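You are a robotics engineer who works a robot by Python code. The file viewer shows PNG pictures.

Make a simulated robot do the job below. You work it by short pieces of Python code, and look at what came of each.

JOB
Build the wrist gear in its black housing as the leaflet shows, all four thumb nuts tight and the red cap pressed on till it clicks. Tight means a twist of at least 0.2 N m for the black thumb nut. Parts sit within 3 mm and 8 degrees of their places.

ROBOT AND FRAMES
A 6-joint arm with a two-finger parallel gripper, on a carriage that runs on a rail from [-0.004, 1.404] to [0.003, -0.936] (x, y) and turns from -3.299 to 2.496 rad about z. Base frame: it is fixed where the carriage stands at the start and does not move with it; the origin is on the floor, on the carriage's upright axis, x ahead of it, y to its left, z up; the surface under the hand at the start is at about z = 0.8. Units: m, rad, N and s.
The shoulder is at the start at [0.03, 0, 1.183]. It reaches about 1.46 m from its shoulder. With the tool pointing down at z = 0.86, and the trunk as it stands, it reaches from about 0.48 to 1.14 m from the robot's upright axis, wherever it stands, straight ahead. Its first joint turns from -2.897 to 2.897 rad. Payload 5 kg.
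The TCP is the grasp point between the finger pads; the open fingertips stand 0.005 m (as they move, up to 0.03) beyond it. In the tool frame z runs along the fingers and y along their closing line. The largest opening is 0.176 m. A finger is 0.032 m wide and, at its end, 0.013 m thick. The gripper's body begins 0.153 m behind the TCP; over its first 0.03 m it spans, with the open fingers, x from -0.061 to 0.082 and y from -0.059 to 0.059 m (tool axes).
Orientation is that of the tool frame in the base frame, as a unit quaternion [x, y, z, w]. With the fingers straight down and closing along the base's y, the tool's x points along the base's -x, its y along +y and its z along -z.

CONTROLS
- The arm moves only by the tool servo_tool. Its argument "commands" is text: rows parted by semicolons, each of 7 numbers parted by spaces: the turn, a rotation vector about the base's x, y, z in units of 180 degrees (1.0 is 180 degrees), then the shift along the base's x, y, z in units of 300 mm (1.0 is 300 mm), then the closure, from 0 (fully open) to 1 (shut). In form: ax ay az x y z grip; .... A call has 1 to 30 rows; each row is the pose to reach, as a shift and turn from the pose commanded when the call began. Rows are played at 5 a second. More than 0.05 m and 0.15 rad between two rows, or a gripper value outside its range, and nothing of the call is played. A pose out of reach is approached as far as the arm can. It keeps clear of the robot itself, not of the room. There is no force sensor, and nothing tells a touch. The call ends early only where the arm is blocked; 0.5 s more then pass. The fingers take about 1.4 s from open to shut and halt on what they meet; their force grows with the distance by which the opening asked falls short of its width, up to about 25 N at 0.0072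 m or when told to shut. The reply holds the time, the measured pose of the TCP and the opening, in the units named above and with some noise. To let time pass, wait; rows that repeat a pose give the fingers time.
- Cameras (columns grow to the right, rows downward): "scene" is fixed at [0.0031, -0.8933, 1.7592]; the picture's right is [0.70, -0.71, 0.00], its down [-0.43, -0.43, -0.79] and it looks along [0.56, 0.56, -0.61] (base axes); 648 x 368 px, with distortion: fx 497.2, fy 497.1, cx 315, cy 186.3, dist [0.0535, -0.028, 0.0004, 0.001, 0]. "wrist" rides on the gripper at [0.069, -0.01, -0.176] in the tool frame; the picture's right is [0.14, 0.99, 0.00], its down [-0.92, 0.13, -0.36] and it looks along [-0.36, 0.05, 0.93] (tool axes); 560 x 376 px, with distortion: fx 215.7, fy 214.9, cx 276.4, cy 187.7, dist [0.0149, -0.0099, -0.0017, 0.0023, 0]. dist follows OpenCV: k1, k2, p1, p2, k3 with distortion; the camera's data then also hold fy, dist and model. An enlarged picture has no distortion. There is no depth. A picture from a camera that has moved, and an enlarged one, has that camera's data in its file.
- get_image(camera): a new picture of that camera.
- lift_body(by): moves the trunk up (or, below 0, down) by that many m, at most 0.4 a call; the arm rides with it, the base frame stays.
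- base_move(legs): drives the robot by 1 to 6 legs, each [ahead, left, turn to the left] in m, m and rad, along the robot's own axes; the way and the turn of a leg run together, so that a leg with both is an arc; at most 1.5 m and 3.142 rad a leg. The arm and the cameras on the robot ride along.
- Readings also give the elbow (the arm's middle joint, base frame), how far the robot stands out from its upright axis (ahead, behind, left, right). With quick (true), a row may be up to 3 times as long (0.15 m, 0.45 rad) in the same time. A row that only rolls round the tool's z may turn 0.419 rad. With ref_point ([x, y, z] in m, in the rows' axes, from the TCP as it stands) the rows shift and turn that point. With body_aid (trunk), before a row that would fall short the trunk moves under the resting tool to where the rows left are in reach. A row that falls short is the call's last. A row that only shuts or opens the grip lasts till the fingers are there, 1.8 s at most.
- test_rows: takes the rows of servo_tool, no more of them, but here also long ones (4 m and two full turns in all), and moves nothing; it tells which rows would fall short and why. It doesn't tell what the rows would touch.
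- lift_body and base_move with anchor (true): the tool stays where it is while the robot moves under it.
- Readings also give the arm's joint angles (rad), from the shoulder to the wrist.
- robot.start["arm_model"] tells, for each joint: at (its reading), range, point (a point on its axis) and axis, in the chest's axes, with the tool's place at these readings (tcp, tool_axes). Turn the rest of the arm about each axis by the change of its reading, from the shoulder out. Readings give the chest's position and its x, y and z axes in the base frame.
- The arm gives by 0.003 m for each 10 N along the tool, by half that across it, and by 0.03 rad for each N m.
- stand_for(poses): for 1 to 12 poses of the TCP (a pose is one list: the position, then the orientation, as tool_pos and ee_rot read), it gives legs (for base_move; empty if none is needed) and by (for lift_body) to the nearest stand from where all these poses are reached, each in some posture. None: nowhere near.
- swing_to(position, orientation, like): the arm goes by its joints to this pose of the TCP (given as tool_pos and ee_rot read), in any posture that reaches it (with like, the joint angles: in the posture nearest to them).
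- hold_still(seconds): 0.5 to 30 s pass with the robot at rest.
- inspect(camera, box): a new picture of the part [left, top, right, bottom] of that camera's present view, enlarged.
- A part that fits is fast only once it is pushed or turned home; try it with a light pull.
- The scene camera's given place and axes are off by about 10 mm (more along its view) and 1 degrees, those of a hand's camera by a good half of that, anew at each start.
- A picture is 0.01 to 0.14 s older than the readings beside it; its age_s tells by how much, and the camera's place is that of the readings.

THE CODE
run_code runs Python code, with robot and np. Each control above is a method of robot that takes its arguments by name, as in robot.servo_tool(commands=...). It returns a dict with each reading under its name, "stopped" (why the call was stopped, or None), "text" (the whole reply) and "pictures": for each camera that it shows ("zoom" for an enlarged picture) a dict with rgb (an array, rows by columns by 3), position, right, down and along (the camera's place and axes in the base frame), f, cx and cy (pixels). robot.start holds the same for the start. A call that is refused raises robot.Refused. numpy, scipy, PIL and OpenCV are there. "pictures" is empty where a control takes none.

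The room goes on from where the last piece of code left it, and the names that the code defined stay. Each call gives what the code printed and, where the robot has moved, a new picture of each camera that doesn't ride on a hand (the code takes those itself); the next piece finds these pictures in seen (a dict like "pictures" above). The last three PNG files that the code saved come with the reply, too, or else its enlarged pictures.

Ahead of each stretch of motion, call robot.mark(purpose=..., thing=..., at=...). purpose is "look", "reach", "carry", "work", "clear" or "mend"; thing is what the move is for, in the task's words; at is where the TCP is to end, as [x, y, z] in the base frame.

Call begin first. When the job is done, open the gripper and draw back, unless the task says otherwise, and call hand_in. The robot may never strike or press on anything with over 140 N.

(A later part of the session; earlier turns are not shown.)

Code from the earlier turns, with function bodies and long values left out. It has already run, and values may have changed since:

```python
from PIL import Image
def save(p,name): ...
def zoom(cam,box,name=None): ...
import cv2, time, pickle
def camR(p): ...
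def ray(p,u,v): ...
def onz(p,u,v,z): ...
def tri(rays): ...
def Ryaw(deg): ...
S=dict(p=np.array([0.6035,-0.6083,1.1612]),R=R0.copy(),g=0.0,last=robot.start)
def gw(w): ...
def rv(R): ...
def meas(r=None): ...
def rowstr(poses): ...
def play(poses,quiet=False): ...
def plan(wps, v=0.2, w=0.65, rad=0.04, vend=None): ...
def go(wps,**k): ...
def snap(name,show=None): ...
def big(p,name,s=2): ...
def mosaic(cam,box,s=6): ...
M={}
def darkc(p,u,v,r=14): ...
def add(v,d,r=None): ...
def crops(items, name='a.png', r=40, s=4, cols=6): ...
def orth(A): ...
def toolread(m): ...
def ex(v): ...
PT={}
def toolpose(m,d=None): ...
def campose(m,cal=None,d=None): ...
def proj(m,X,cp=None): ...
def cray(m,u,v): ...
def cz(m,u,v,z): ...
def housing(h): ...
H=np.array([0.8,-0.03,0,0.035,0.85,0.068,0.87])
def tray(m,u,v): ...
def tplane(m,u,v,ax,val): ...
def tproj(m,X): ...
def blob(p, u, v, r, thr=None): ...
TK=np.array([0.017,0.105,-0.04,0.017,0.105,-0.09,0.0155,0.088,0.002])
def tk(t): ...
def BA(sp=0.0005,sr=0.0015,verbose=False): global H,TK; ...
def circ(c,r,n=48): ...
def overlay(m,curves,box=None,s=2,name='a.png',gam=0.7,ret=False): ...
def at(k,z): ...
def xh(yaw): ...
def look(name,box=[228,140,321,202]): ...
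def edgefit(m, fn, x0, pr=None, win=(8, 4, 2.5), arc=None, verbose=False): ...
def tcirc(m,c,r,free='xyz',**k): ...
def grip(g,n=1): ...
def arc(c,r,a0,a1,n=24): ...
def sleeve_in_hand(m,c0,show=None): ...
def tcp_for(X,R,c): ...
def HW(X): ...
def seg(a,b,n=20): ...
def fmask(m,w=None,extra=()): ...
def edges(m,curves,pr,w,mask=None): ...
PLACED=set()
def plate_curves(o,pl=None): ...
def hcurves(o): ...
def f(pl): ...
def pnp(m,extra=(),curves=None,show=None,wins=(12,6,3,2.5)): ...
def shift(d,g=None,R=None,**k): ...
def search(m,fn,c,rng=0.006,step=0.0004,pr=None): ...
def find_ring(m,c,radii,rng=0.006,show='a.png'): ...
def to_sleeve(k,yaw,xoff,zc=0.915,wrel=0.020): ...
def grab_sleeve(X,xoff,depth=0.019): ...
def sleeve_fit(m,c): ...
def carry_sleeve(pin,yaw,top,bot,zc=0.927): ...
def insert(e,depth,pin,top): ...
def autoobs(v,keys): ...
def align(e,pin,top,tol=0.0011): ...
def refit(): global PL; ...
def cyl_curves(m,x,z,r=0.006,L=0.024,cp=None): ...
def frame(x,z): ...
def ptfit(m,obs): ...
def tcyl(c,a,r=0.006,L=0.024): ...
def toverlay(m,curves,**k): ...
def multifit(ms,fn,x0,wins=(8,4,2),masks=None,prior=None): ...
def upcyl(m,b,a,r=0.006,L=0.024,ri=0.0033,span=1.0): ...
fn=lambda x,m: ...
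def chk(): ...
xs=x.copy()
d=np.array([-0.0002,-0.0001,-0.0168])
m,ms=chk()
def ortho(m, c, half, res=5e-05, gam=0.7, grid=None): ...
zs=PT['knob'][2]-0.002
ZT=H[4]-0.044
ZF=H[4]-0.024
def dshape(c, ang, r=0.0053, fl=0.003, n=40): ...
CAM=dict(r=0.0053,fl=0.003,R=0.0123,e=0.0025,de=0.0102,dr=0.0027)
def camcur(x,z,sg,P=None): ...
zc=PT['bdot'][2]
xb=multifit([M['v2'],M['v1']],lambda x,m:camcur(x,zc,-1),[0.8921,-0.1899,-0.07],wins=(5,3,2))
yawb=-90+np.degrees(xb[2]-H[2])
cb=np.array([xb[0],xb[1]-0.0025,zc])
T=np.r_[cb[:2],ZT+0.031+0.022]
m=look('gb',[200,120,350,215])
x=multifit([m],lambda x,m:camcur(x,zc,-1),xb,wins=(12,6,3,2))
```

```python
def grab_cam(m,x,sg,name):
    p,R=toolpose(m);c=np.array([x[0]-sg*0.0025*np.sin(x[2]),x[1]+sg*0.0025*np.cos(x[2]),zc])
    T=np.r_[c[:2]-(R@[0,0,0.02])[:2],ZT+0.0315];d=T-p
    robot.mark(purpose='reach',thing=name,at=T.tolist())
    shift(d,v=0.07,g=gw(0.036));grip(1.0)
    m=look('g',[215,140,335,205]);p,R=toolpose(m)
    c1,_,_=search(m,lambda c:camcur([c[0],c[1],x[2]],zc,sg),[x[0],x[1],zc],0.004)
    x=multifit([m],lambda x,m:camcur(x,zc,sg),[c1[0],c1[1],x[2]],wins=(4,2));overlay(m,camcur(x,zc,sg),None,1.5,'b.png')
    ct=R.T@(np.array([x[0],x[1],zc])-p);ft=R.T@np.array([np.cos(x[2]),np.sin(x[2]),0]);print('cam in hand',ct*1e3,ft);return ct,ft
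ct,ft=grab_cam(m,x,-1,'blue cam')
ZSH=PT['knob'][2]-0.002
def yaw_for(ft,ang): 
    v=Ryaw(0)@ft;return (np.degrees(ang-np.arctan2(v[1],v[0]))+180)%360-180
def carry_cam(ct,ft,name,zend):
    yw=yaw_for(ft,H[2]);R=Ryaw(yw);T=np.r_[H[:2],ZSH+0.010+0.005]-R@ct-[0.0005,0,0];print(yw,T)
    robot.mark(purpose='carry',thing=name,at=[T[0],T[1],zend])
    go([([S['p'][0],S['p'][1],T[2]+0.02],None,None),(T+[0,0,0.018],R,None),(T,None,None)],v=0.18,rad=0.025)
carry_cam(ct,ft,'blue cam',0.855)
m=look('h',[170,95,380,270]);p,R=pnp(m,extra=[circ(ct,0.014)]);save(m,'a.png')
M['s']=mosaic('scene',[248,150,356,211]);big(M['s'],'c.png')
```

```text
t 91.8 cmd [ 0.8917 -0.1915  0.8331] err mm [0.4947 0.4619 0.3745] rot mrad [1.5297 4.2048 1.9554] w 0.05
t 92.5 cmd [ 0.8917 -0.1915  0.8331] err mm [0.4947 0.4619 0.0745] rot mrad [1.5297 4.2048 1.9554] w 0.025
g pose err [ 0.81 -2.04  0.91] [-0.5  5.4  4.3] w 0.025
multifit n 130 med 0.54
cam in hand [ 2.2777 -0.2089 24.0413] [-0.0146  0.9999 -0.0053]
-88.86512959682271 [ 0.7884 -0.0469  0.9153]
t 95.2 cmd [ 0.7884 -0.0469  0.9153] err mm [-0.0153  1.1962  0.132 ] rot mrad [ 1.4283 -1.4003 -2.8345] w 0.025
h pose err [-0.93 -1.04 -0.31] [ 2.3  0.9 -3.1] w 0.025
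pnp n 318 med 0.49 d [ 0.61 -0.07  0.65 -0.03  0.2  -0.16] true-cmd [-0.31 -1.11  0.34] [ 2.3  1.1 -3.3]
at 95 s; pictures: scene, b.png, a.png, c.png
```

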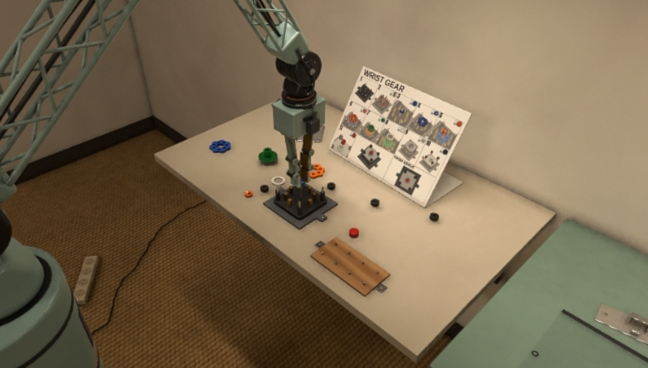

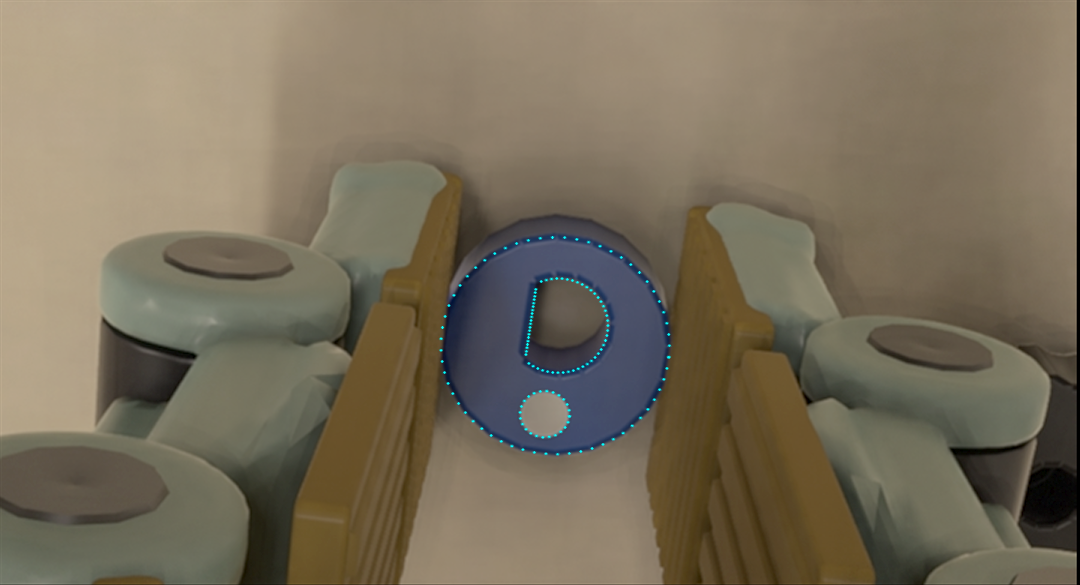

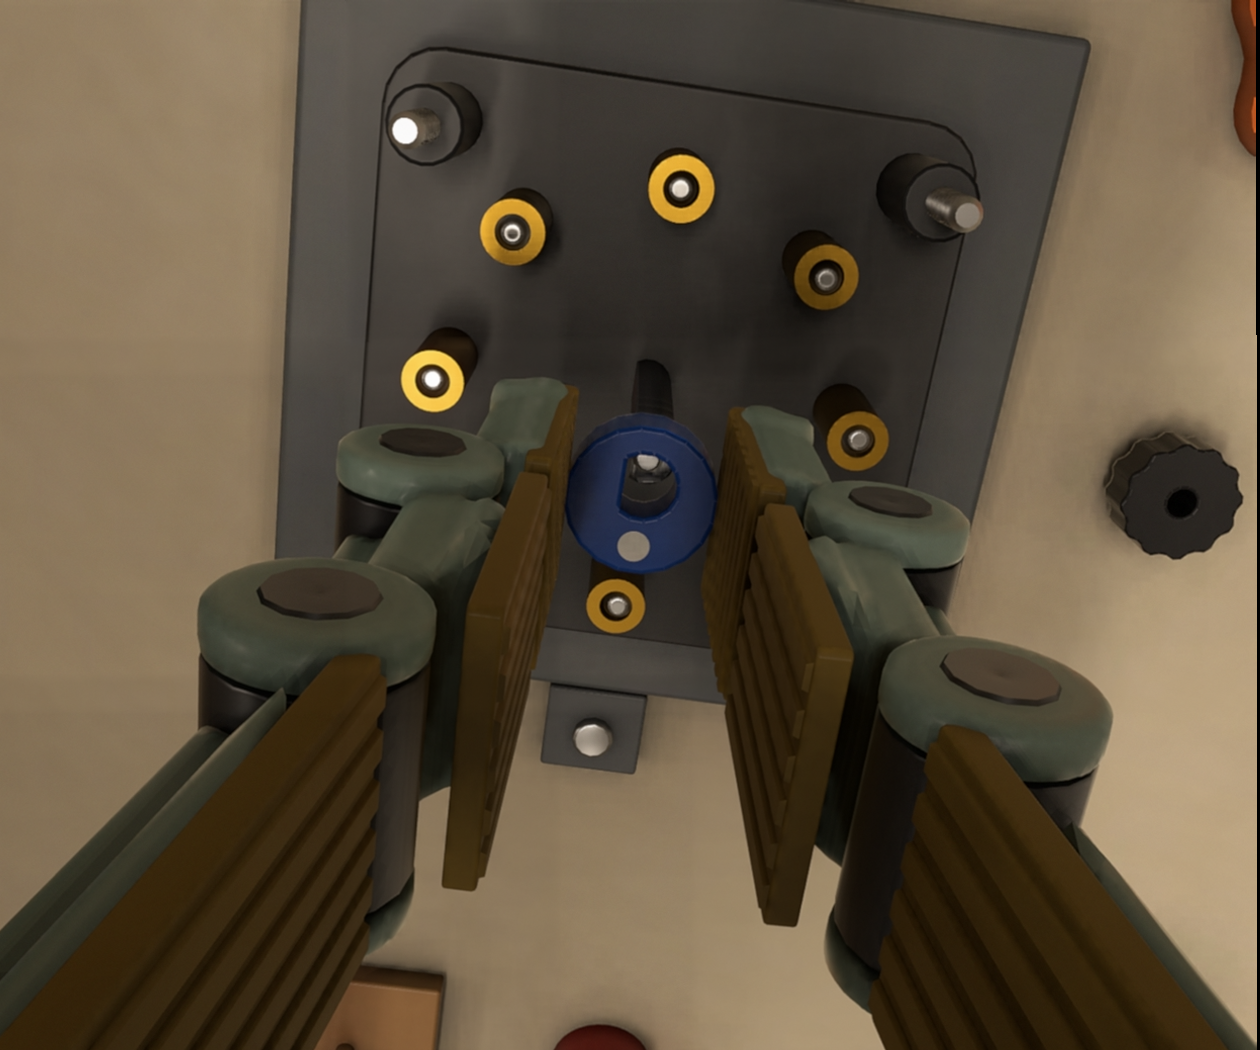

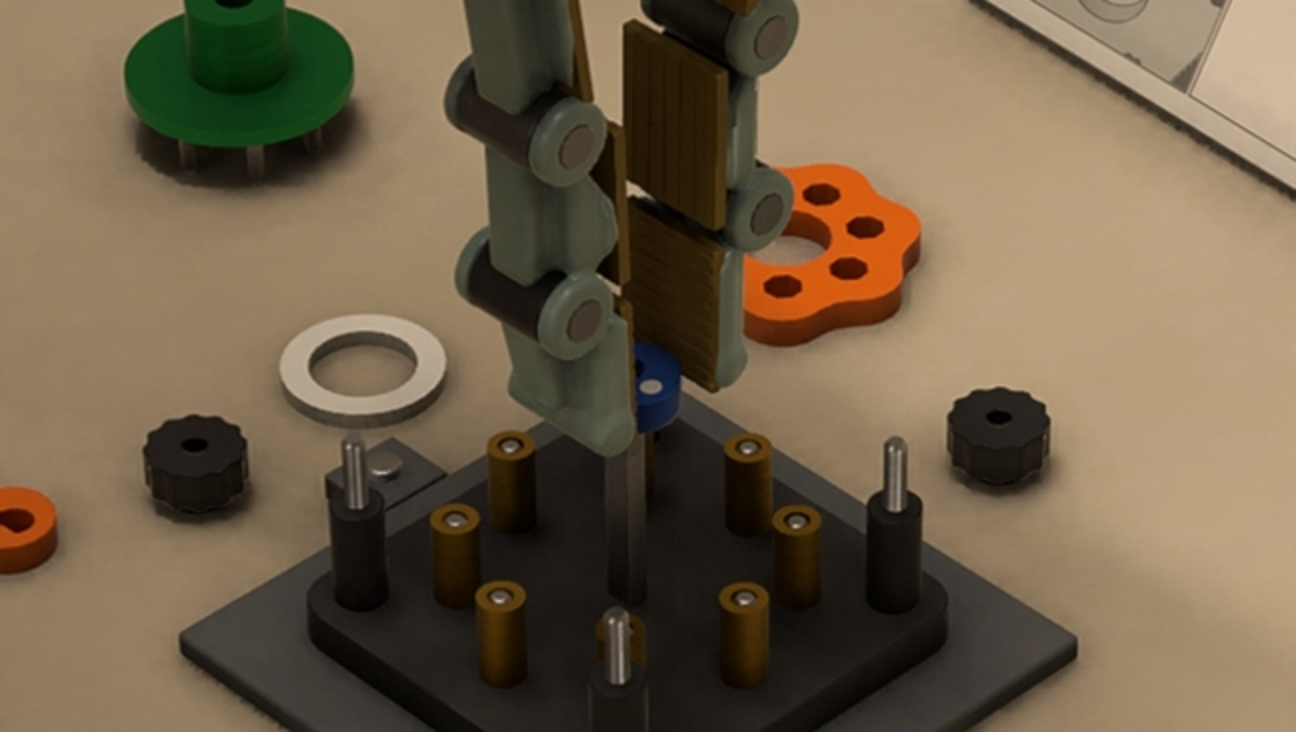

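```python
_plan=plan
def plan(wps,**k):
    out=_plan(wps,**k);g=S['g'];res=[];gf=out[-1][2]
    for p,R,gi in out:
        if gi==gf or (abs(gi-g)>=0.03 and abs(gi-gf)>=0.03): g=gi
        res.append((p,R,g))
    return res
ms=M['s'];Xd,rr=tri([cray(m,*darkc(m,633,546,22)[0]),cray(ms,*darkc(ms,325.5,193.5,9)[0])]);print(Xd,rr,(p+R@ct)[2])
def campose_fit(m,ct,ft,sg,z=None):
    p,R=toolpose(m);c=p+R@ct;f=R@ft;z=c[2] if z is None else z
    x=multifit([m],lambda x,m:camcur(x,z,sg),[c[0],c[1],np.arctan2(f[1],f[0])],wins=(5,3,2));return x,z
x,z=campose_fit(m,ct,ft,-1,Xd[2]);print((x[:2]-H[:2])*1e3,np.degrees(x[2]-H[2]),(z-0.010-ZSH)*1e3)
ct=R.T@(np.r_[x[:2],z]-p);ft=R.T@np.array([np.cos(x[2]),np.sin(x[2]),0]);print(ct,ft)
overlay(m,camcur(x,z,-1)+camcur(x,z-0.010,-1)[:3]+[circ(PT['knob'],0.0018,20)],(550,390,740,590),6,gam=0.5)
overlay(ms,[circ(np.r_[x[0],x[1]-0.0025,z-h],0.0123,60) for h in (0,0.009)],(290,160,360,230),10,'b.png',gam=0.5)
```

```text
[ 0.7877 -0.0555  0.8923] [np.float64(0.00015239207497139842), np.float64(0.00015239207497135513)] 0.8915714579730398
multifit n 134 med 0.65
[-0.8548 -0.8443] 0.04818971057250523 6.043108557317267
[ 0.0025 -0.0002  0.0233] [-0.0104  0.9999 -0.0011]
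at 95 s; pictures: a.png, b.png
```

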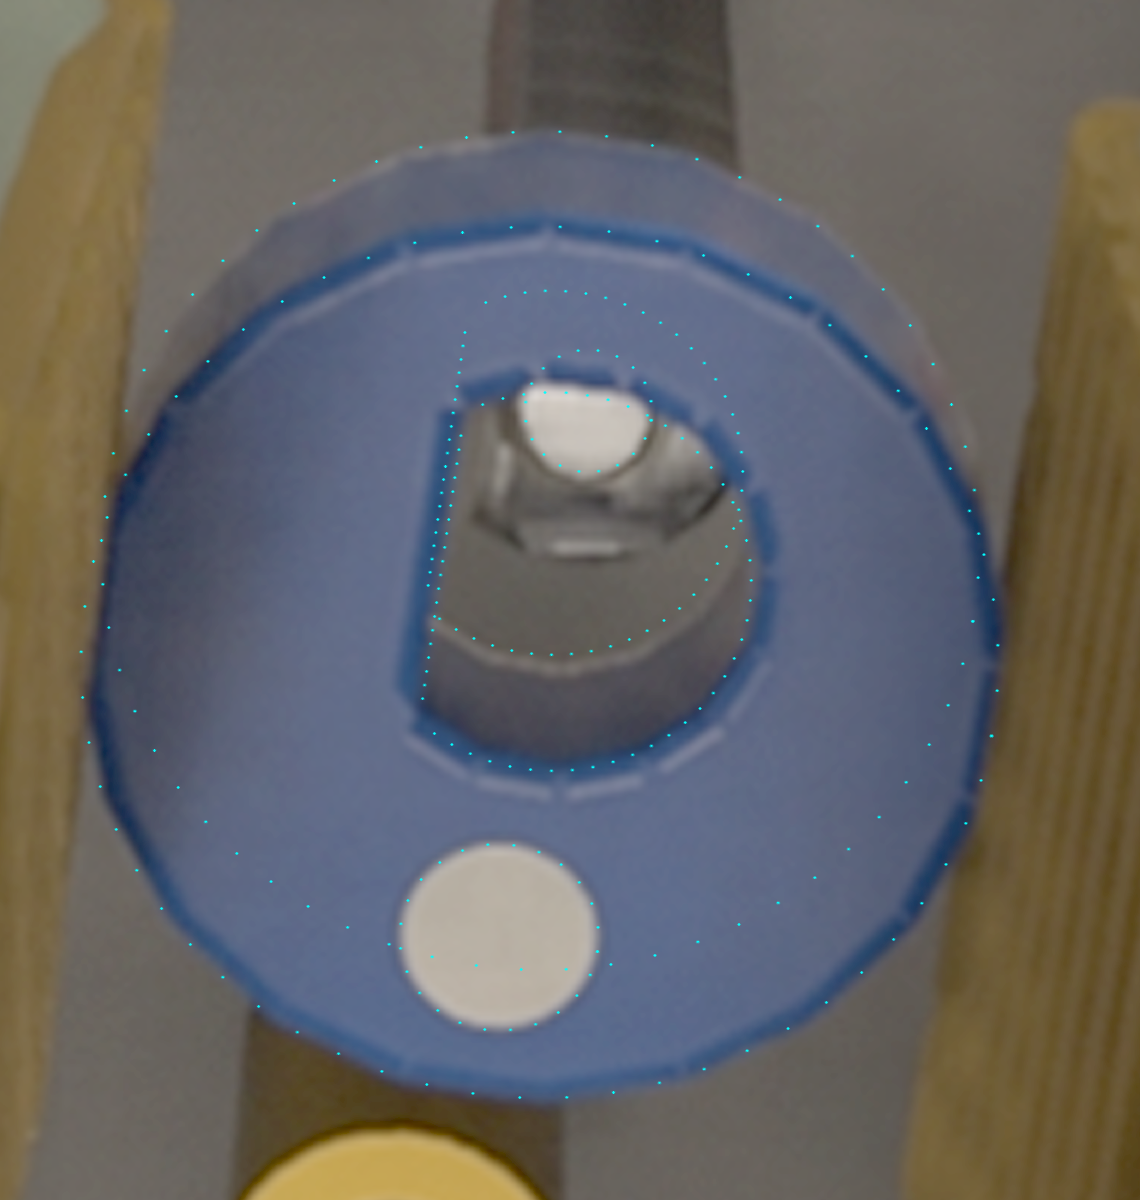

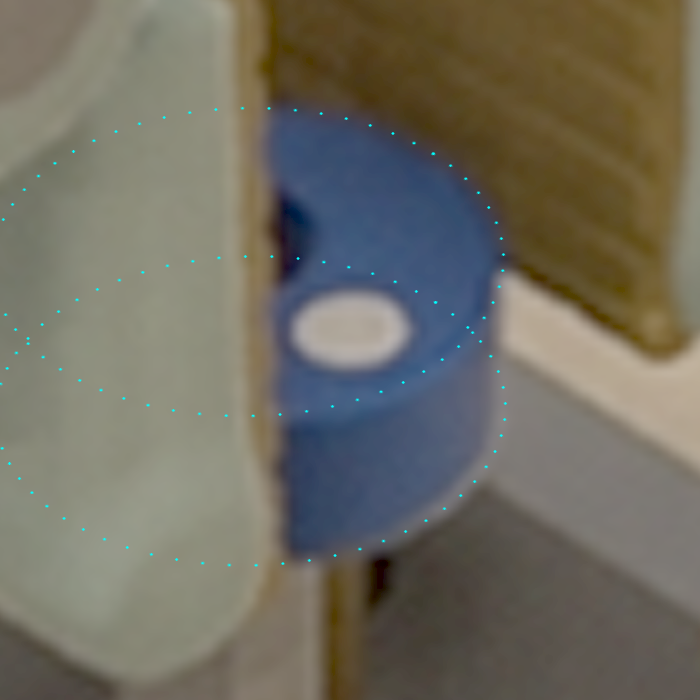

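```python
def camchk(ct,ft,sg,show=True):
    m=look('h',[170,95,380,270]);p,R=pnp(m,extra=[circ(ct,0.014)]);x,z=campose_fit(m,ct,ft,sg)
    e=np.r_[x[:2]-H[:2],z-0.0093-ZSH];c2=R.T@(np.r_[x[:2],z]-p);print('offset',(e*1e3).round(2),'deg',np.degrees(x[2]-H[2]).round(2),'slip',((c2-ct)*1e3).round(2))
    if show: overlay(m,camcur(x,z,sg)+[circ(PT['knob'],0.0018,20)],(550,390,740,590),4,gam=0.5)
    return e
shift([0.00085,0.00085,-0.0055],v=0.03)
e=camchk(ct,ft,-1)
```

```text
t 96.0 cmd [ 0.7893 -0.046   0.9098] err mm [-0.8653  1.4462 -0.268 ] rot mrad [ 0.028  -2.8286 -2.8345] w 0.025
h pose err [-1.67  0.18  1.21] [ 1.  -2.3 -3.8] w 0.025
pnp n 306 med 0.49 d [ 0.83 -1.55 -0.35 -0.28  0.94  0.39] true-cmd [-0.84 -1.37  0.86] [ 0.7 -1.3 -3.4]
multifit n 127 med 0.51
offset [-0.51 -0.35  1.76] deg 0.21 slip [-0.06 -0.03 -0.  ]
at 96 s; pictures: scene, a.png
```

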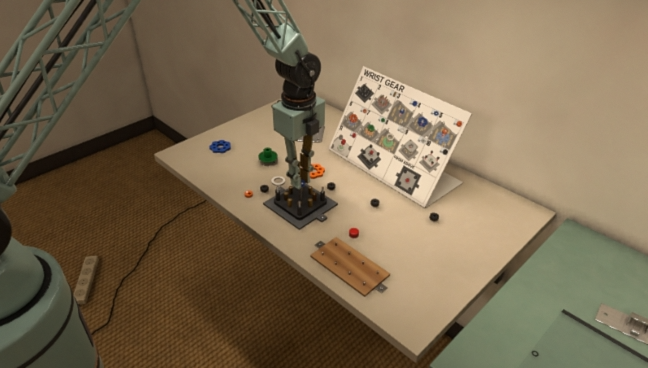

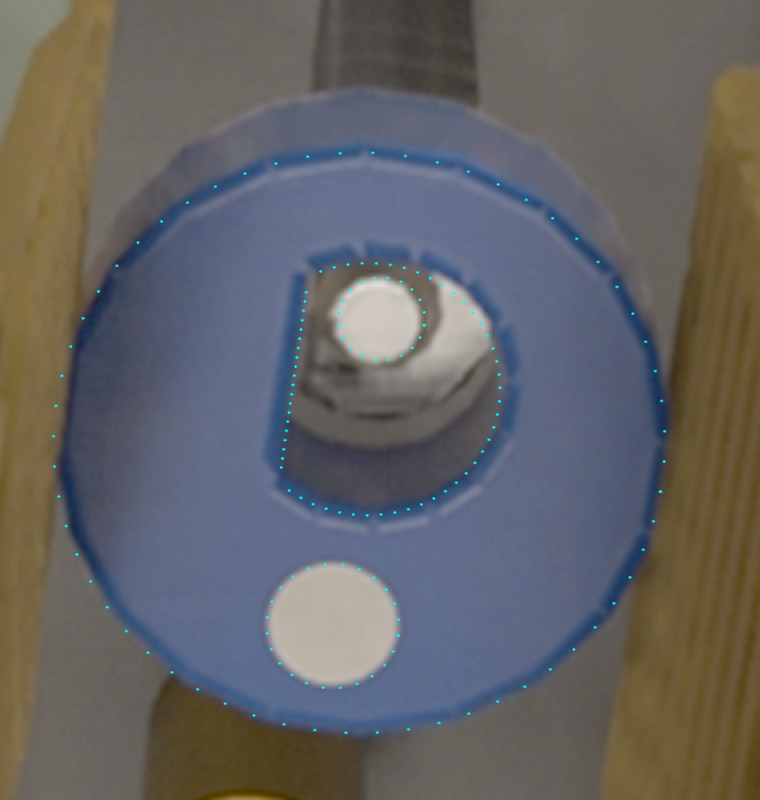

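```python
p0=S['p'].copy();go([(p0+[0.0005,0.0003,-0.0008],None,None),(p0+[0.0005,0.0003,-0.0055],None,None)],v=0.02,rad=0.0005)
e=camchk(ct,ft,-1)
```

```text
t 96.8 cmd [ 0.7898 -0.0457  0.9043] err mm [-2.2653  0.6462 -0.168 ] rot mrad [-0.056   5.6572 -2.8345] w 0.025
h pose err [-0.22 -1.56  0.46] [-0.5  3.6 -1.2] w 0.025
pnp n 304 med 0.51 d [-0.2   0.12  0.1   0.37  0.27 -0.38] true-cmd [-0.42 -1.45  0.55] [-0.2  3.9 -1.6]
multifit n 134 med 0.62
offset [ 0.38 -0.12 -4.05] deg -0.37 slip [-0.04  0.07 -0.  ]
at 97 s; pictures: scene, a.png
```

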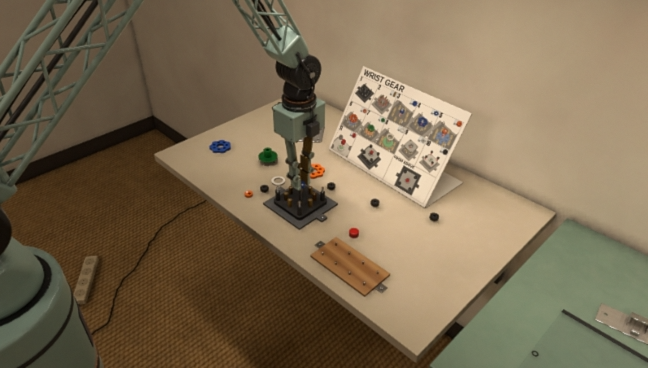

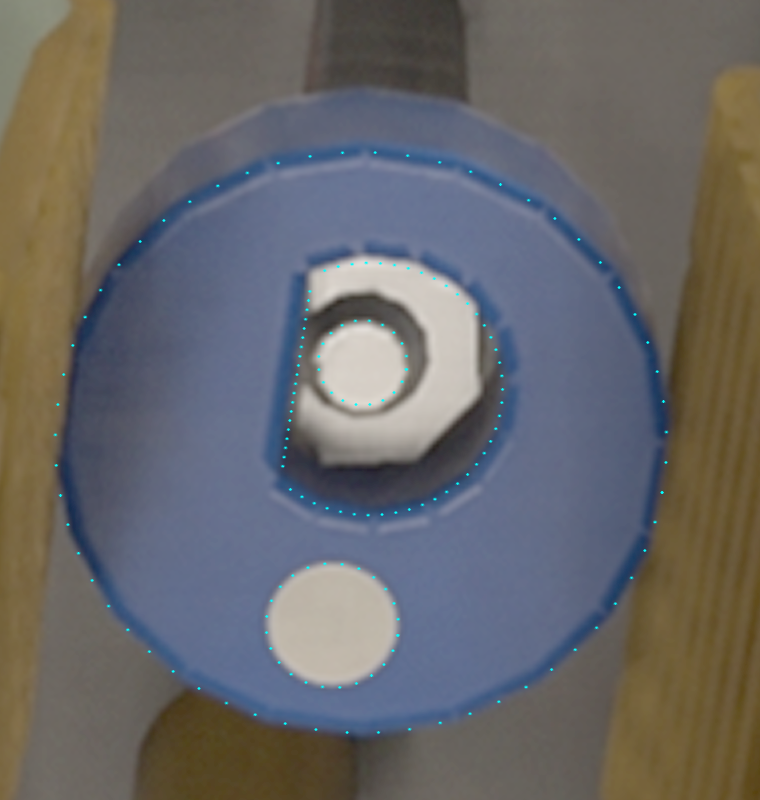

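```python
shift([-0.0003,0.0,-(ZSH+e[2]-ZF-0.0025)],v=0.06)
e=camchk(ct,ft,-1,False);print('above floor',(ZSH+e[2]-ZF)*1e3);save(M['h'],'a.png')
M['sd']=mosaic('scene',[190,115,340,195])
Image.fromarray(np.hstack([ortho(M['sd'],[0.815,0.38,0.810],0.05,0.0002,grid=0.01),ortho(M['sd'],[0.938,0.047,0.810],0.05,0.0002,grid=0.01),ortho(M['v2'],[0.938,0.047,0.810],0.05,0.0002,grid=0.01)])).save('b.png')
```

```text
t 98.5 cmd [ 0.7895 -0.0457  0.8549] err mm [-0.8653 -0.2538 -0.6341] rot mrad [ 1.3723  4.2569 -2.8345] w 0.025
h pose err [ 0.14 -1.88 -0.07] [ 1.7  3.3 -2.5] w 0.025
pnp n 246 med 0.37 d [-0.25  0.32  0.27  0.56  0.97  0.34] true-cmd [-0.11 -1.56  0.21] [ 2.3  4.2 -2.2]
multifit n 78 med 0.86
offset [ -0.16  -0.41 -53.72] deg 6.19 slip [-0.25 -0.49  0.  ]
above floor 2.158550865423159
at 99 s; pictures: scene, a.png, b.png
```

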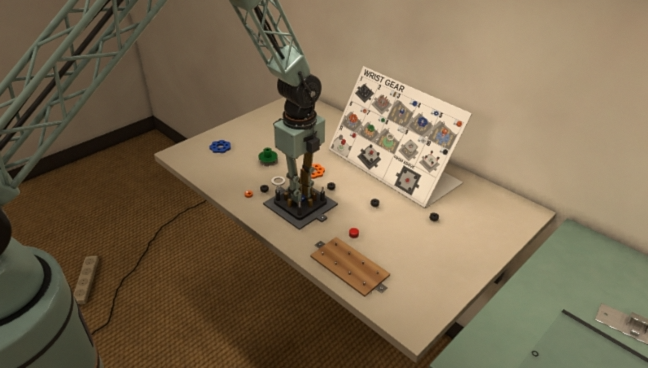

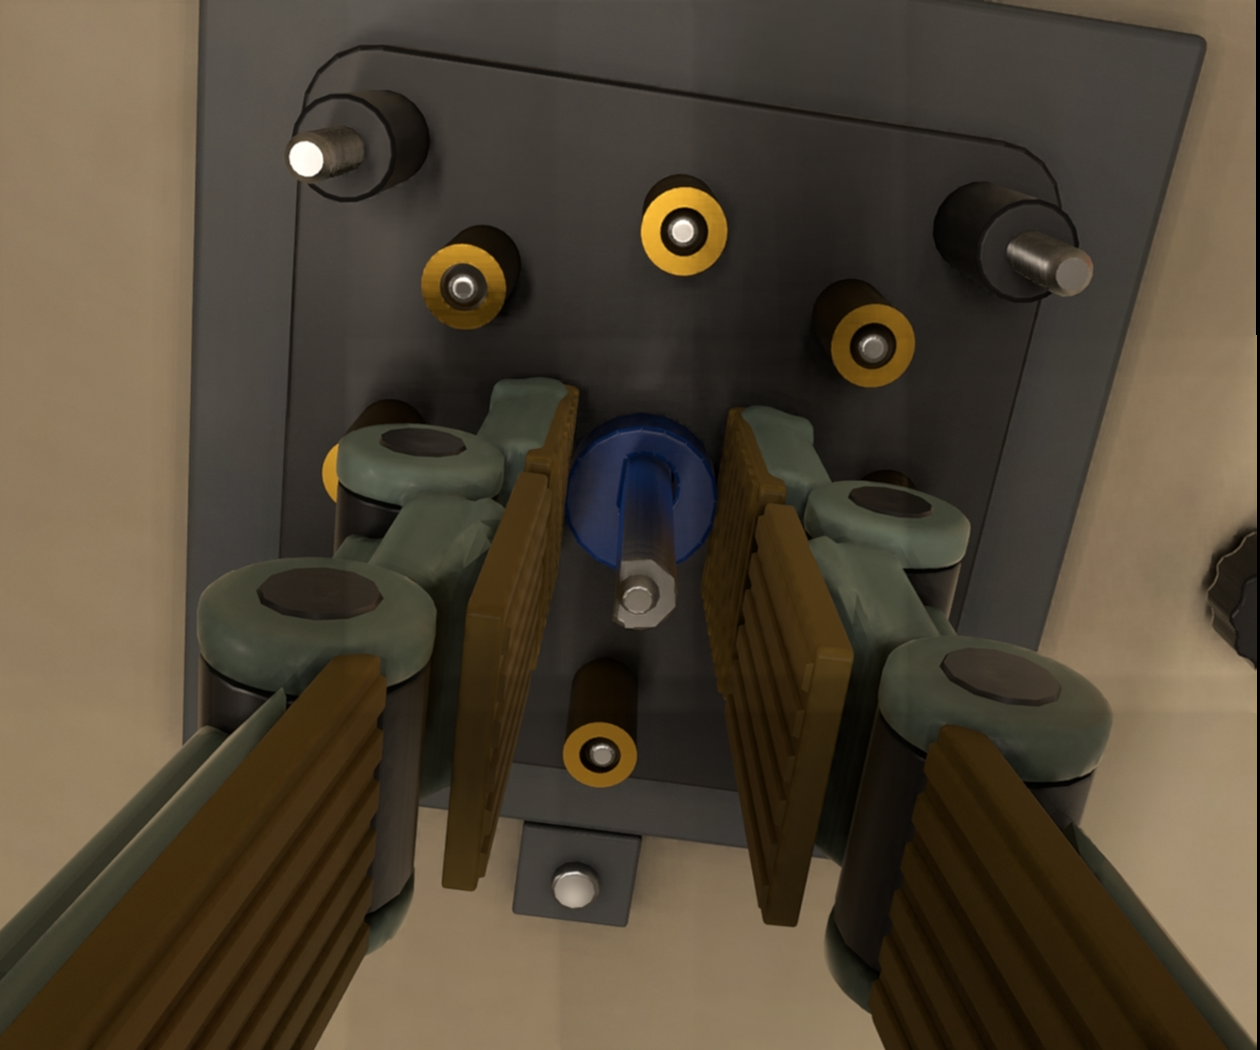

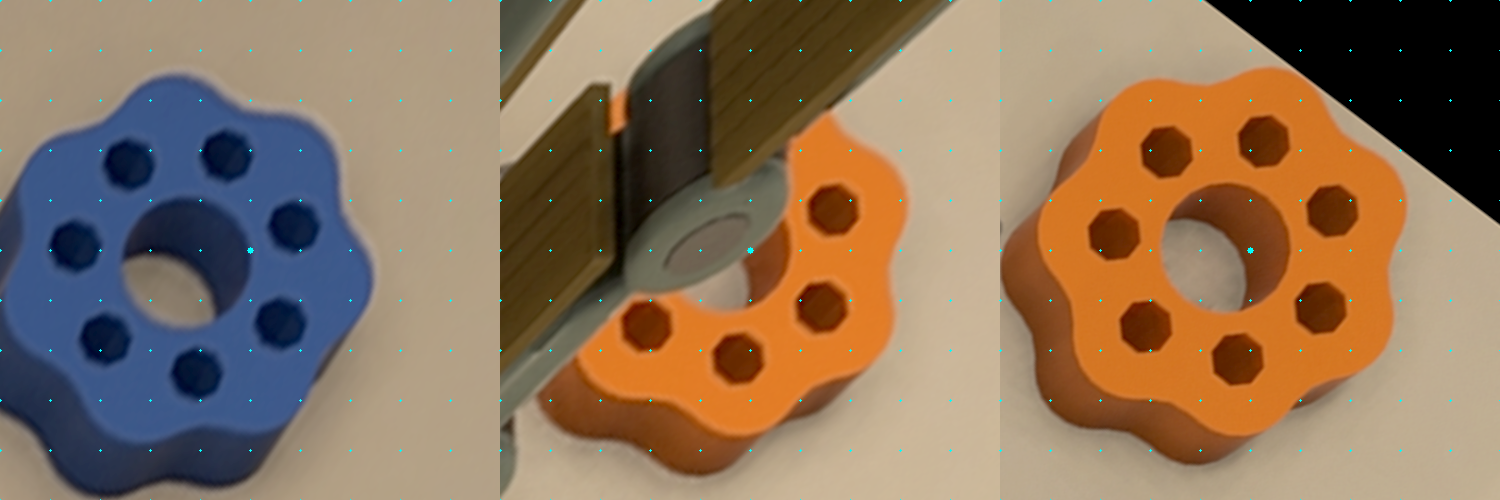

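```python
DP_=dict(cl=0.0006,rc=0.0129,Rh=0.0223,rh=0.0052)
def cyc(cl,n=210):
    t=np.linspace(0,2*np.pi,n+1);z=0.042*np.exp(1j*t)-0.0025*np.exp(8j*t);dz=1j*(0.042*np.exp(1j*t)-8*0.0025*np.exp(8j*t))
    return z-(0.006+cl)*(-1j*dz/np.abs(dz))   # valley at angle 0
def disccur(x,z,blue,P=None):
    # x: centre and the angle of a valley
    P=P or DP_;c=np.array([x[0],x[1],z]);q=cyc(P['cl'])*np.exp(1j*x[2]);out=[c+np.stack([q.real,q.imag,0*q.real],1),circ(c,P['rc'],48)]
    for k in range(7):
        a=x[2]+(k+(0 if blue else 0.5))*2*np.pi/7;out.append(circ(c+P['Rh']*np.array([np.cos(a),np.sin(a),0]),P['rh'],16))
    return out
def fo(x,m): return disccur(x,x[3],False,dict(cl=x[4],rc=x[5],Rh=x[6],rh=x[7]))
xo=multifit([M['v2'],M['v1'],M['sc1'],M['sc10']],fo,[0.9331,0.0476,np.radians(19+25.7),0.810,0.0006,0.0129,0.0223,0.0052],wins=(6,3,2));print(xo,np.degrees(xo[2]))
DP_.update(cl=xo[4],rc=xo[5],Rh=xo[6],rh=xo[7]);zd=xo[3];print('thick',zd-ZT)
xd=multifit([M['sd']],lambda x,m:disccur(x,zd,True),[0.8024,0.3774,np.radians(17.9)],wins=(5,3,2));print(xd,np.degrees(xd[2]))
q=cyc(DP_['cl'],2100);print('lobe side',-q.real.min(),'valley side',q.real.max(),q.imag[q.real.argmax()]);DOFF=(q.real.max()+q.real.min())/2;DW=q.real.max()-q.real.min();print(DOFF,DW)
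u,v=proj(M['v2'],np.r_[xo[:2],zd]);overlay(M['v2'],fo(xo,0),(u-130,v-110,u+130,v+90),4,'b.png')
robot.mark(purpose='clear',thing='blue cam',at=[S['p'][0],S['p'][1],0.92])
play([(S['p'],S['R'],gw(0.029))],quiet=True)
yw=np.degrees(xd[2])-90;T=np.r_[xd[:2]+DOFF*np.array([np.cos(xd[2]),np.sin(xd[2])]),zd+0.029+0.018]
robot.mark(purpose='reach',thing='blue disc',at=(T-[0,0,0.023]).tolist())
go([([S['p'][0],S['p'][1],0.932],None,None),([T[0],T[1],0.915],Ryaw(yw),gw(0.092)),(T,None,None)],v=0.22,rad=0.025)
m=look('gd',[175,115,380,225]);c1,_,_=search(m,lambda c:disccur([c[0],c[1],xd[2]],zd,True),np.r_[xd[:2],zd],0.006)
x=multifit([m],lambda x,m:disccur(x,zd,True),np.r_[c1[:2],xd[2]],wins=(6,3,2),masks=[fmask(m)]);print(x,np.degrees(x[2]));overlay(m,disccur(x,zd,True),None,1.3)
```

```text
multifit n 1487 med 0.25
[0.9327 0.0472 0.7787 0.8103 0.0008 0.0129 0.0225 0.005 ] 44.61425360984084
thick 0.009932262217052568
multifit n 370 med 0.22
[0.8019 0.3772 0.3126] 17.907872039809625
lobe side 0.03768070742464062 valley side 0.03515199096914719 0.011147558627273823
-0.0012643582277467175 0.07283269839378781
t 102.9 cmd [0.8007 0.3768 0.8573] err mm [0.4924 0.123  1.222 ] rot mrad [-1.6169  1.1767  1.2405] w 0.092
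gd pose err [ 0.88 -1.31  0.56] [-4.1  1.5 -0. ] w 0.092
multifit n 348 med 0.72
[0.8022 0.3773 0.313 ] 17.933703067908546
at 103 s; pictures: scene, b.png, a.png
```

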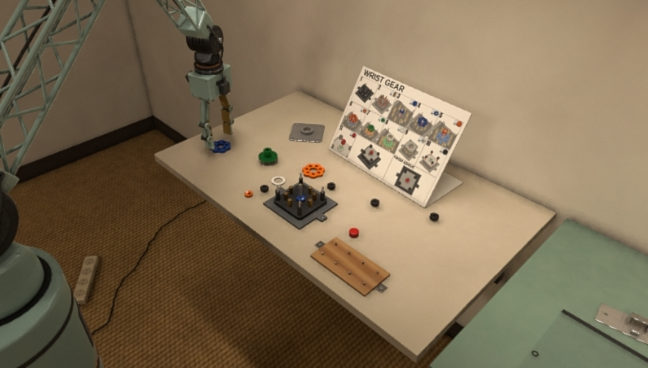

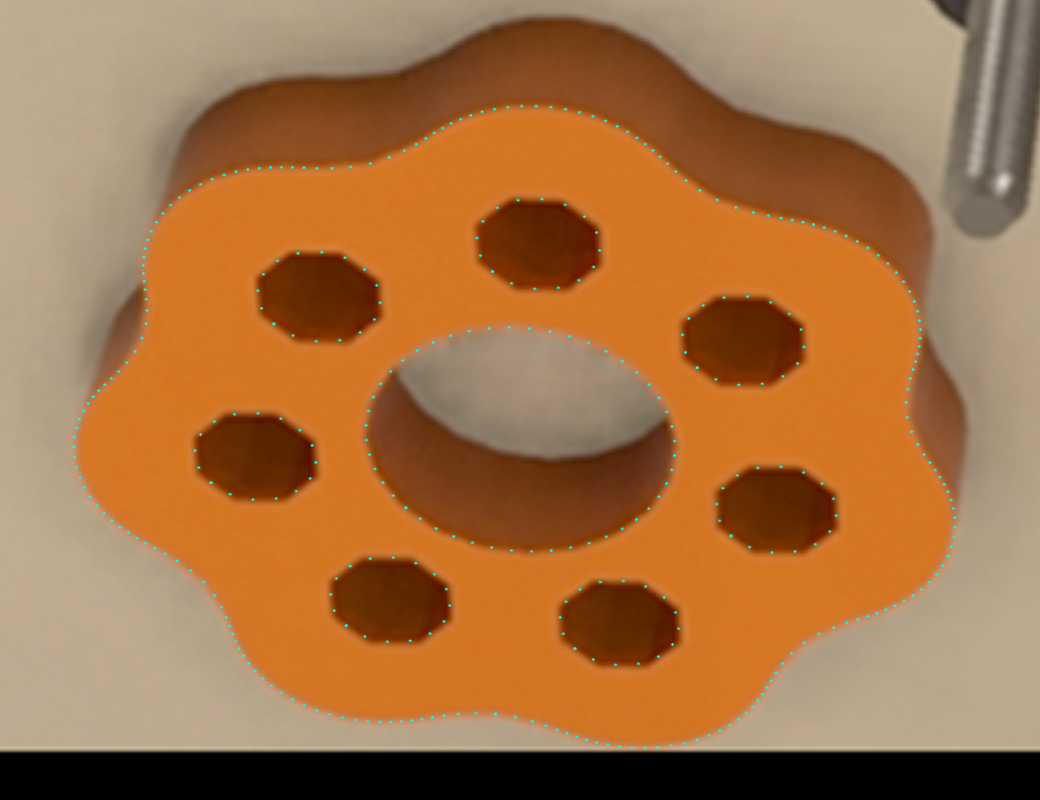

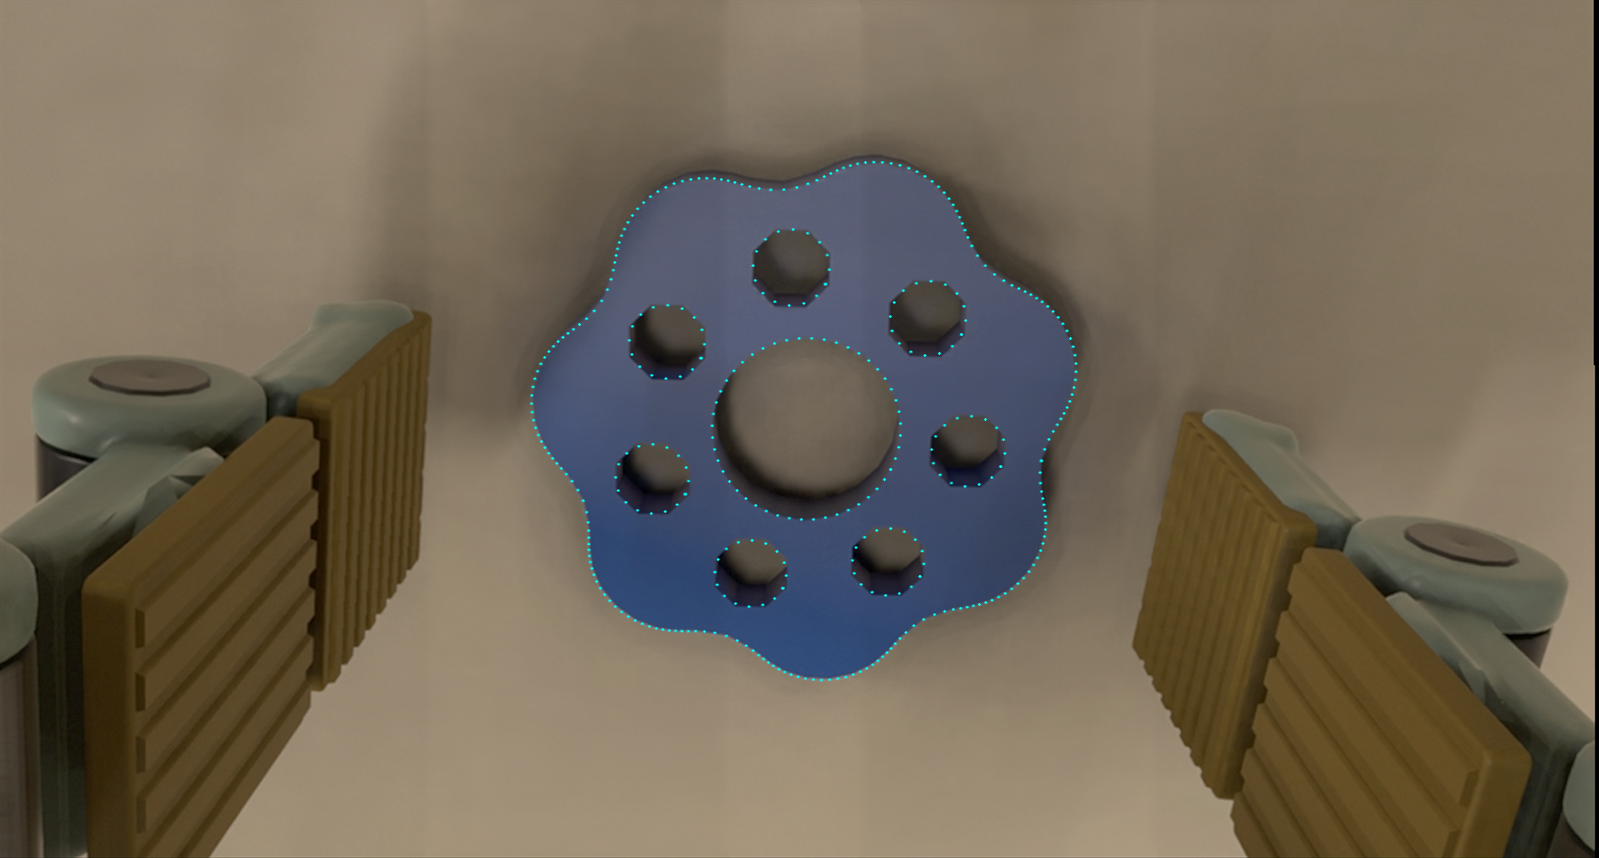

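```python
x4=multifit([m],lambda x,m:disccur(x,x[3],True),np.r_[x,zd],wins=(3,2),masks=[fmask(m)]);print(x4)
for uv in [(149/1.3,375/1.3),(1461/1.3,543/1.3)]: print(tplane(m,*uv,0,TK[0]))
def k1z(w): return -0.0163+np.sqrt(0.1**2-(w/2+0.0193-0.041)**2)-0.1
print([k1z(w) for w in (0.176,0.092,0.073,0.03)])
mm=M['v2'];o=campose(mm)[0]
def botc(x,m):
    c=disccur(xo,x[0],False)[0];d=(o-np.r_[xo[:2],zd])[:2];d/=np.linalg.norm(d);k=((c[:,:2]-xo[:2])@d)>0.024;return [c[k]]
print('orange bottom',multifit([mm],botc,[0.801],wins=(6,3,2)),zd)
M['s']=mosaic('scene',[248,168,356,229]);ms=M['s']
overlay(ms,[circ([H[0],H[1]-0.0025,ZF+h],0.0122,40) for h in (0,0.009)],(250,130,380,240),8,'a.png',gam=0.5)
```

```text
multifit n 342 med 0.29
[0.8023 0.3771 0.3136 0.8095]
[ 0.0175 -0.0647 -0.0176]
[ 0.0175  0.0642 -0.0178]
[np.float64(-0.04143806040450193), np.float64(-0.019297371169643016), np.float64(-0.017401263911008436), np.float64(-0.016524702455968585)]
multifit n 58 med 0.24
orange bottom [0.8016] 0.8102779744225721
at 103 s; pictures: a.png
```

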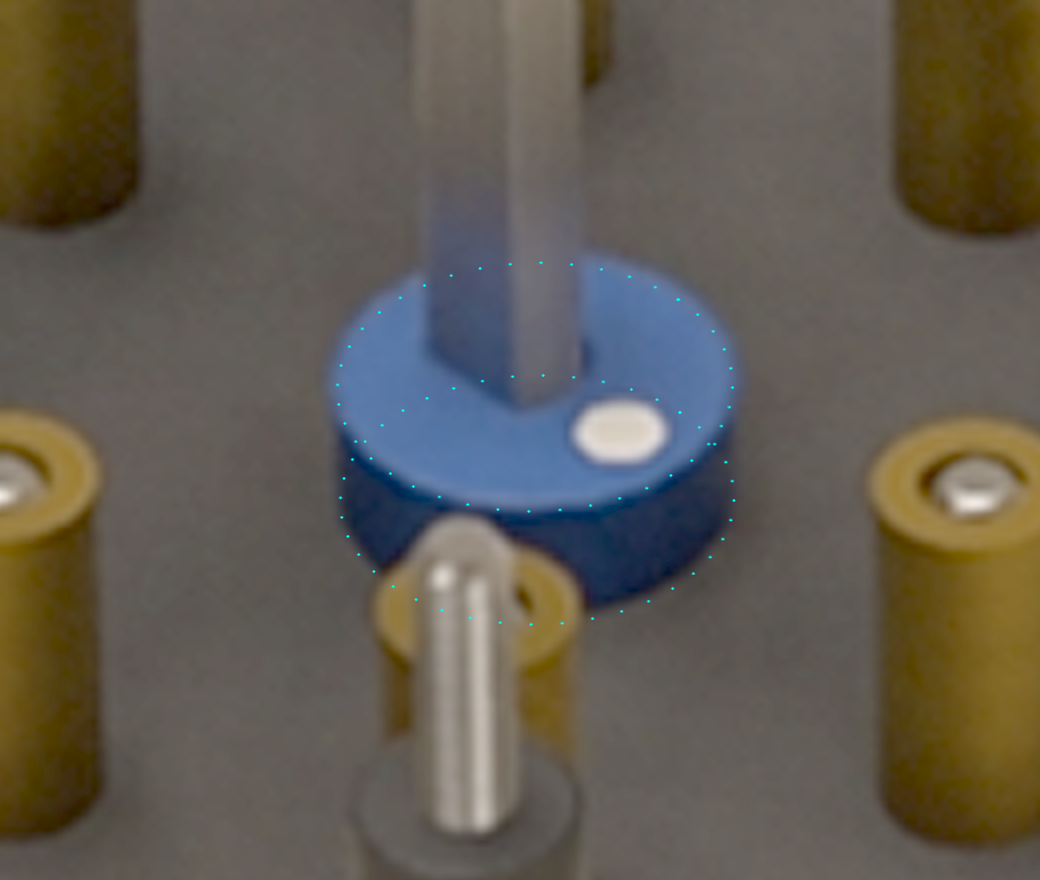

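```python
def grab_disc(m,x4,blue,name,depth=0.025):
    p,R=toolpose(m);T=np.r_[x4[:2]+DOFF*np.array([np.cos(x4[2]),np.sin(x4[2])]),x4[3]]-R@[0,0,depth]
    robot.mark(purpose='reach',thing=name,at=T.tolist())
    shift(T-p,v=0.06,g=gw(0.084))
    def meas_():
        m=look('g',[175,125,380,235]);p,R=toolpose(m)
        c1,_,_=search(m,lambda c:disccur([c[0],c[1],x4[2]],x4[3],blue),x4[[0,1,3]],0.004)
        x=multifit([m],lambda x,m:disccur(x,x[3],blue),np.r_[c1[:2],x4[2:]],wins=(6,3,2),masks=[fmask(m)])
        ct=R.T@(x[[0,1,3]]-p);ft=R.T@np.array([np.cos(x[2]),np.sin(x[2]),0]);print('disc in hand',(ct*1e3).round(2),ft);overlay(m,disccur(x,x[3],blue),None,1.2);return ct,ft
    ct,ft=meas_()
    if abs(ct[2]-depth)>0.0009: shift([0,0,-(ct[2]-depth)],v=0.03)
    grip(1.0);return meas_()
ct,ft=grab_disc(m,x4,True,'blue disc')
for uv in []: pass
```

```text
t 104.2 cmd [0.8003 0.3781 0.8339] err mm [-0.109  -1.3086 -0.3163] rot mrad [-0.4402  2.7936  1.2405] w 0.0837
g pose err [ 1.26 -2.29 -0.44] [-5.2  2.7  1.3] w 0.0837
multifit n 318 med 0.38
disc in hand [ 0.81  1.68 24.1 ] [ 0.0014  1.     -0.0042]
t 105.3 cmd [0.8003 0.3781 0.8339] err mm [-0.109  -1.3086 -0.2163] rot mrad [-0.4402  2.7936  1.2405] w 0.0727
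g pose err [ 1.14 -2.32 -0.45] [-5.4  3.4  1.4] w 0.0727
multifit n 267 med 0.28
disc in hand [ 0.77  0.96 24.22] [ 0.0017  1.     -0.0049]
at 105 s; pictures: scene, a.png
```

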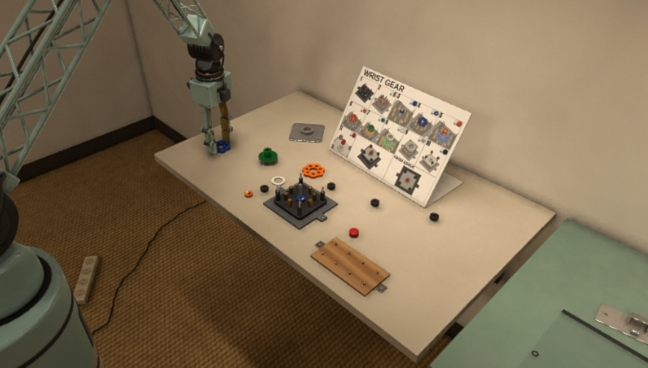

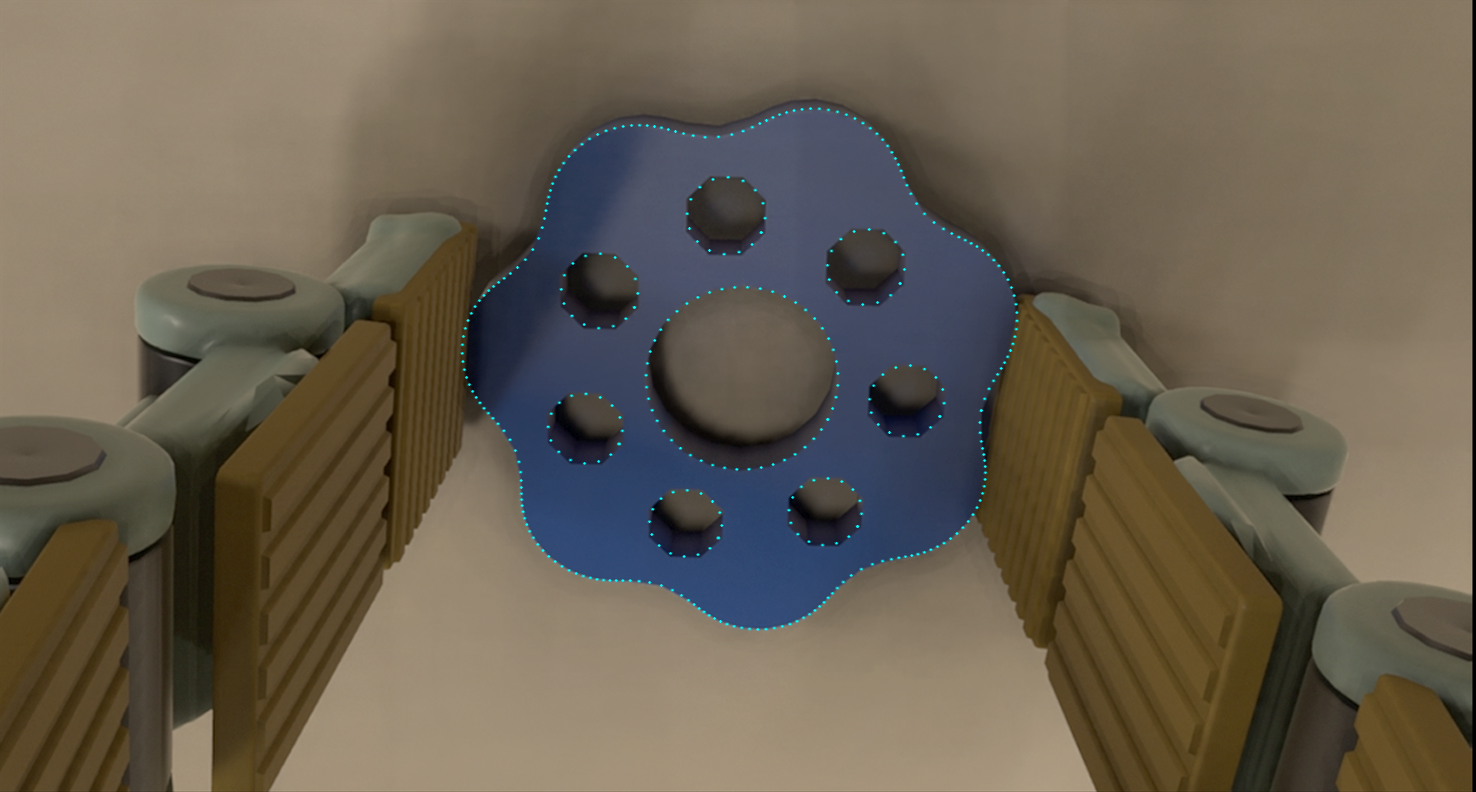

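```python
def disc_target(blue):
    sg=-1 if blue else 1;return H[:2]+sg*0.0025*np.array([-np.sin(H[2]),np.cos(H[2])]),H[2]+sg*np.pi/2
def wrap7(a): return (a+np.pi/7)%(2*np.pi/7)-np.pi/7
def carry_disc(ct,ft,blue,k,name):
    c,a=disc_target(blue);yw=yaw_for(ft,a+k*2*np.pi/7);R=Ryaw(yw);T=np.r_[c,H[4]+0.009+0.003]-R@ct+[0.0003,0.001,0];print(yw,T)
    robot.mark(purpose='carry',thing=name,at=(T-[0,0,0.006]).tolist())
    go([([S['p'][0],S['p'][1],0.93],None,None),([T[0],T[1],0.93],R,None),(T,None,None)],v=0.2,rad=0.022)
def discchk(ct,ft,blue,show='a.png'):
    m=look('h',[150,95,400,270]);ex_=[circ(ct+[0,0,h],0.040) for h in (0,0.009)];p,R=pnp(m,extra=ex_);c=p+R@ct;f=R@ft
    def fn(x,m):
        cs=disccur([0,0,x[2]],0,blue);return [np.array([x[0],x[1],x[3]])+q+np.outer(q[:,0]*x[4]+q[:,1]*x[5],[0,0,1]) for q in cs]
    x=multifit([m],fn,[c[0],c[1],np.arctan2(f[1],f[0]),c[2],0,0],wins=(6,3,2),masks=[fmask(m)])
    ct2=R.T@(x[[0,1,3]]-p);c0,a0=disc_target(blue);e=np.r_[x[:2]-c0,x[3]-0.009-H[4],wrap7(x[2]-a0)]
    print('offset',(e[:3]*1e3).round(2),'deg %.2f'%np.degrees(e[3]),'tilt',x[4:].round(3),'in hand',(ct2*1e3).round(2))
    if show: overlay(m,fn(x,m)+[circ(at(k,H[4]),0.006,30) for k in PLACED],(300,100,1200,800),1.5,show)
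    return e
carry_disc(ct,ft,True,2,'blue disc');e=discchk(ct,ft,True)
```

```text
-76.94045783596205 [ 0.7882 -0.0471  0.8806]
t 109.2 cmd [ 0.7882 -0.0471  0.8806] err mm [-0.5155 -0.8059 -0.864 ] rot mrad [-2.4885 -3.1318  0.2542] w 0.0727
h pose err [ 1.29 -1.25 -0.63] [-1.1 -1.5  1.2] w 0.0727
pnp n 267 med 0.26 d [ 0.12 -0.29 -0.29  0.3  -0.06 -0.18] true-cmd [ 1.41 -1.54 -0.92] [-0.8 -1.6  1. ]
multifit n 293 med 0.28
offset [ 1.72 -0.52  2.44] deg 0.02 tilt [0.007 0.007] in hand [ 0.83  0.94 23.86]
at 109 s; pictures: scene, a.png
```

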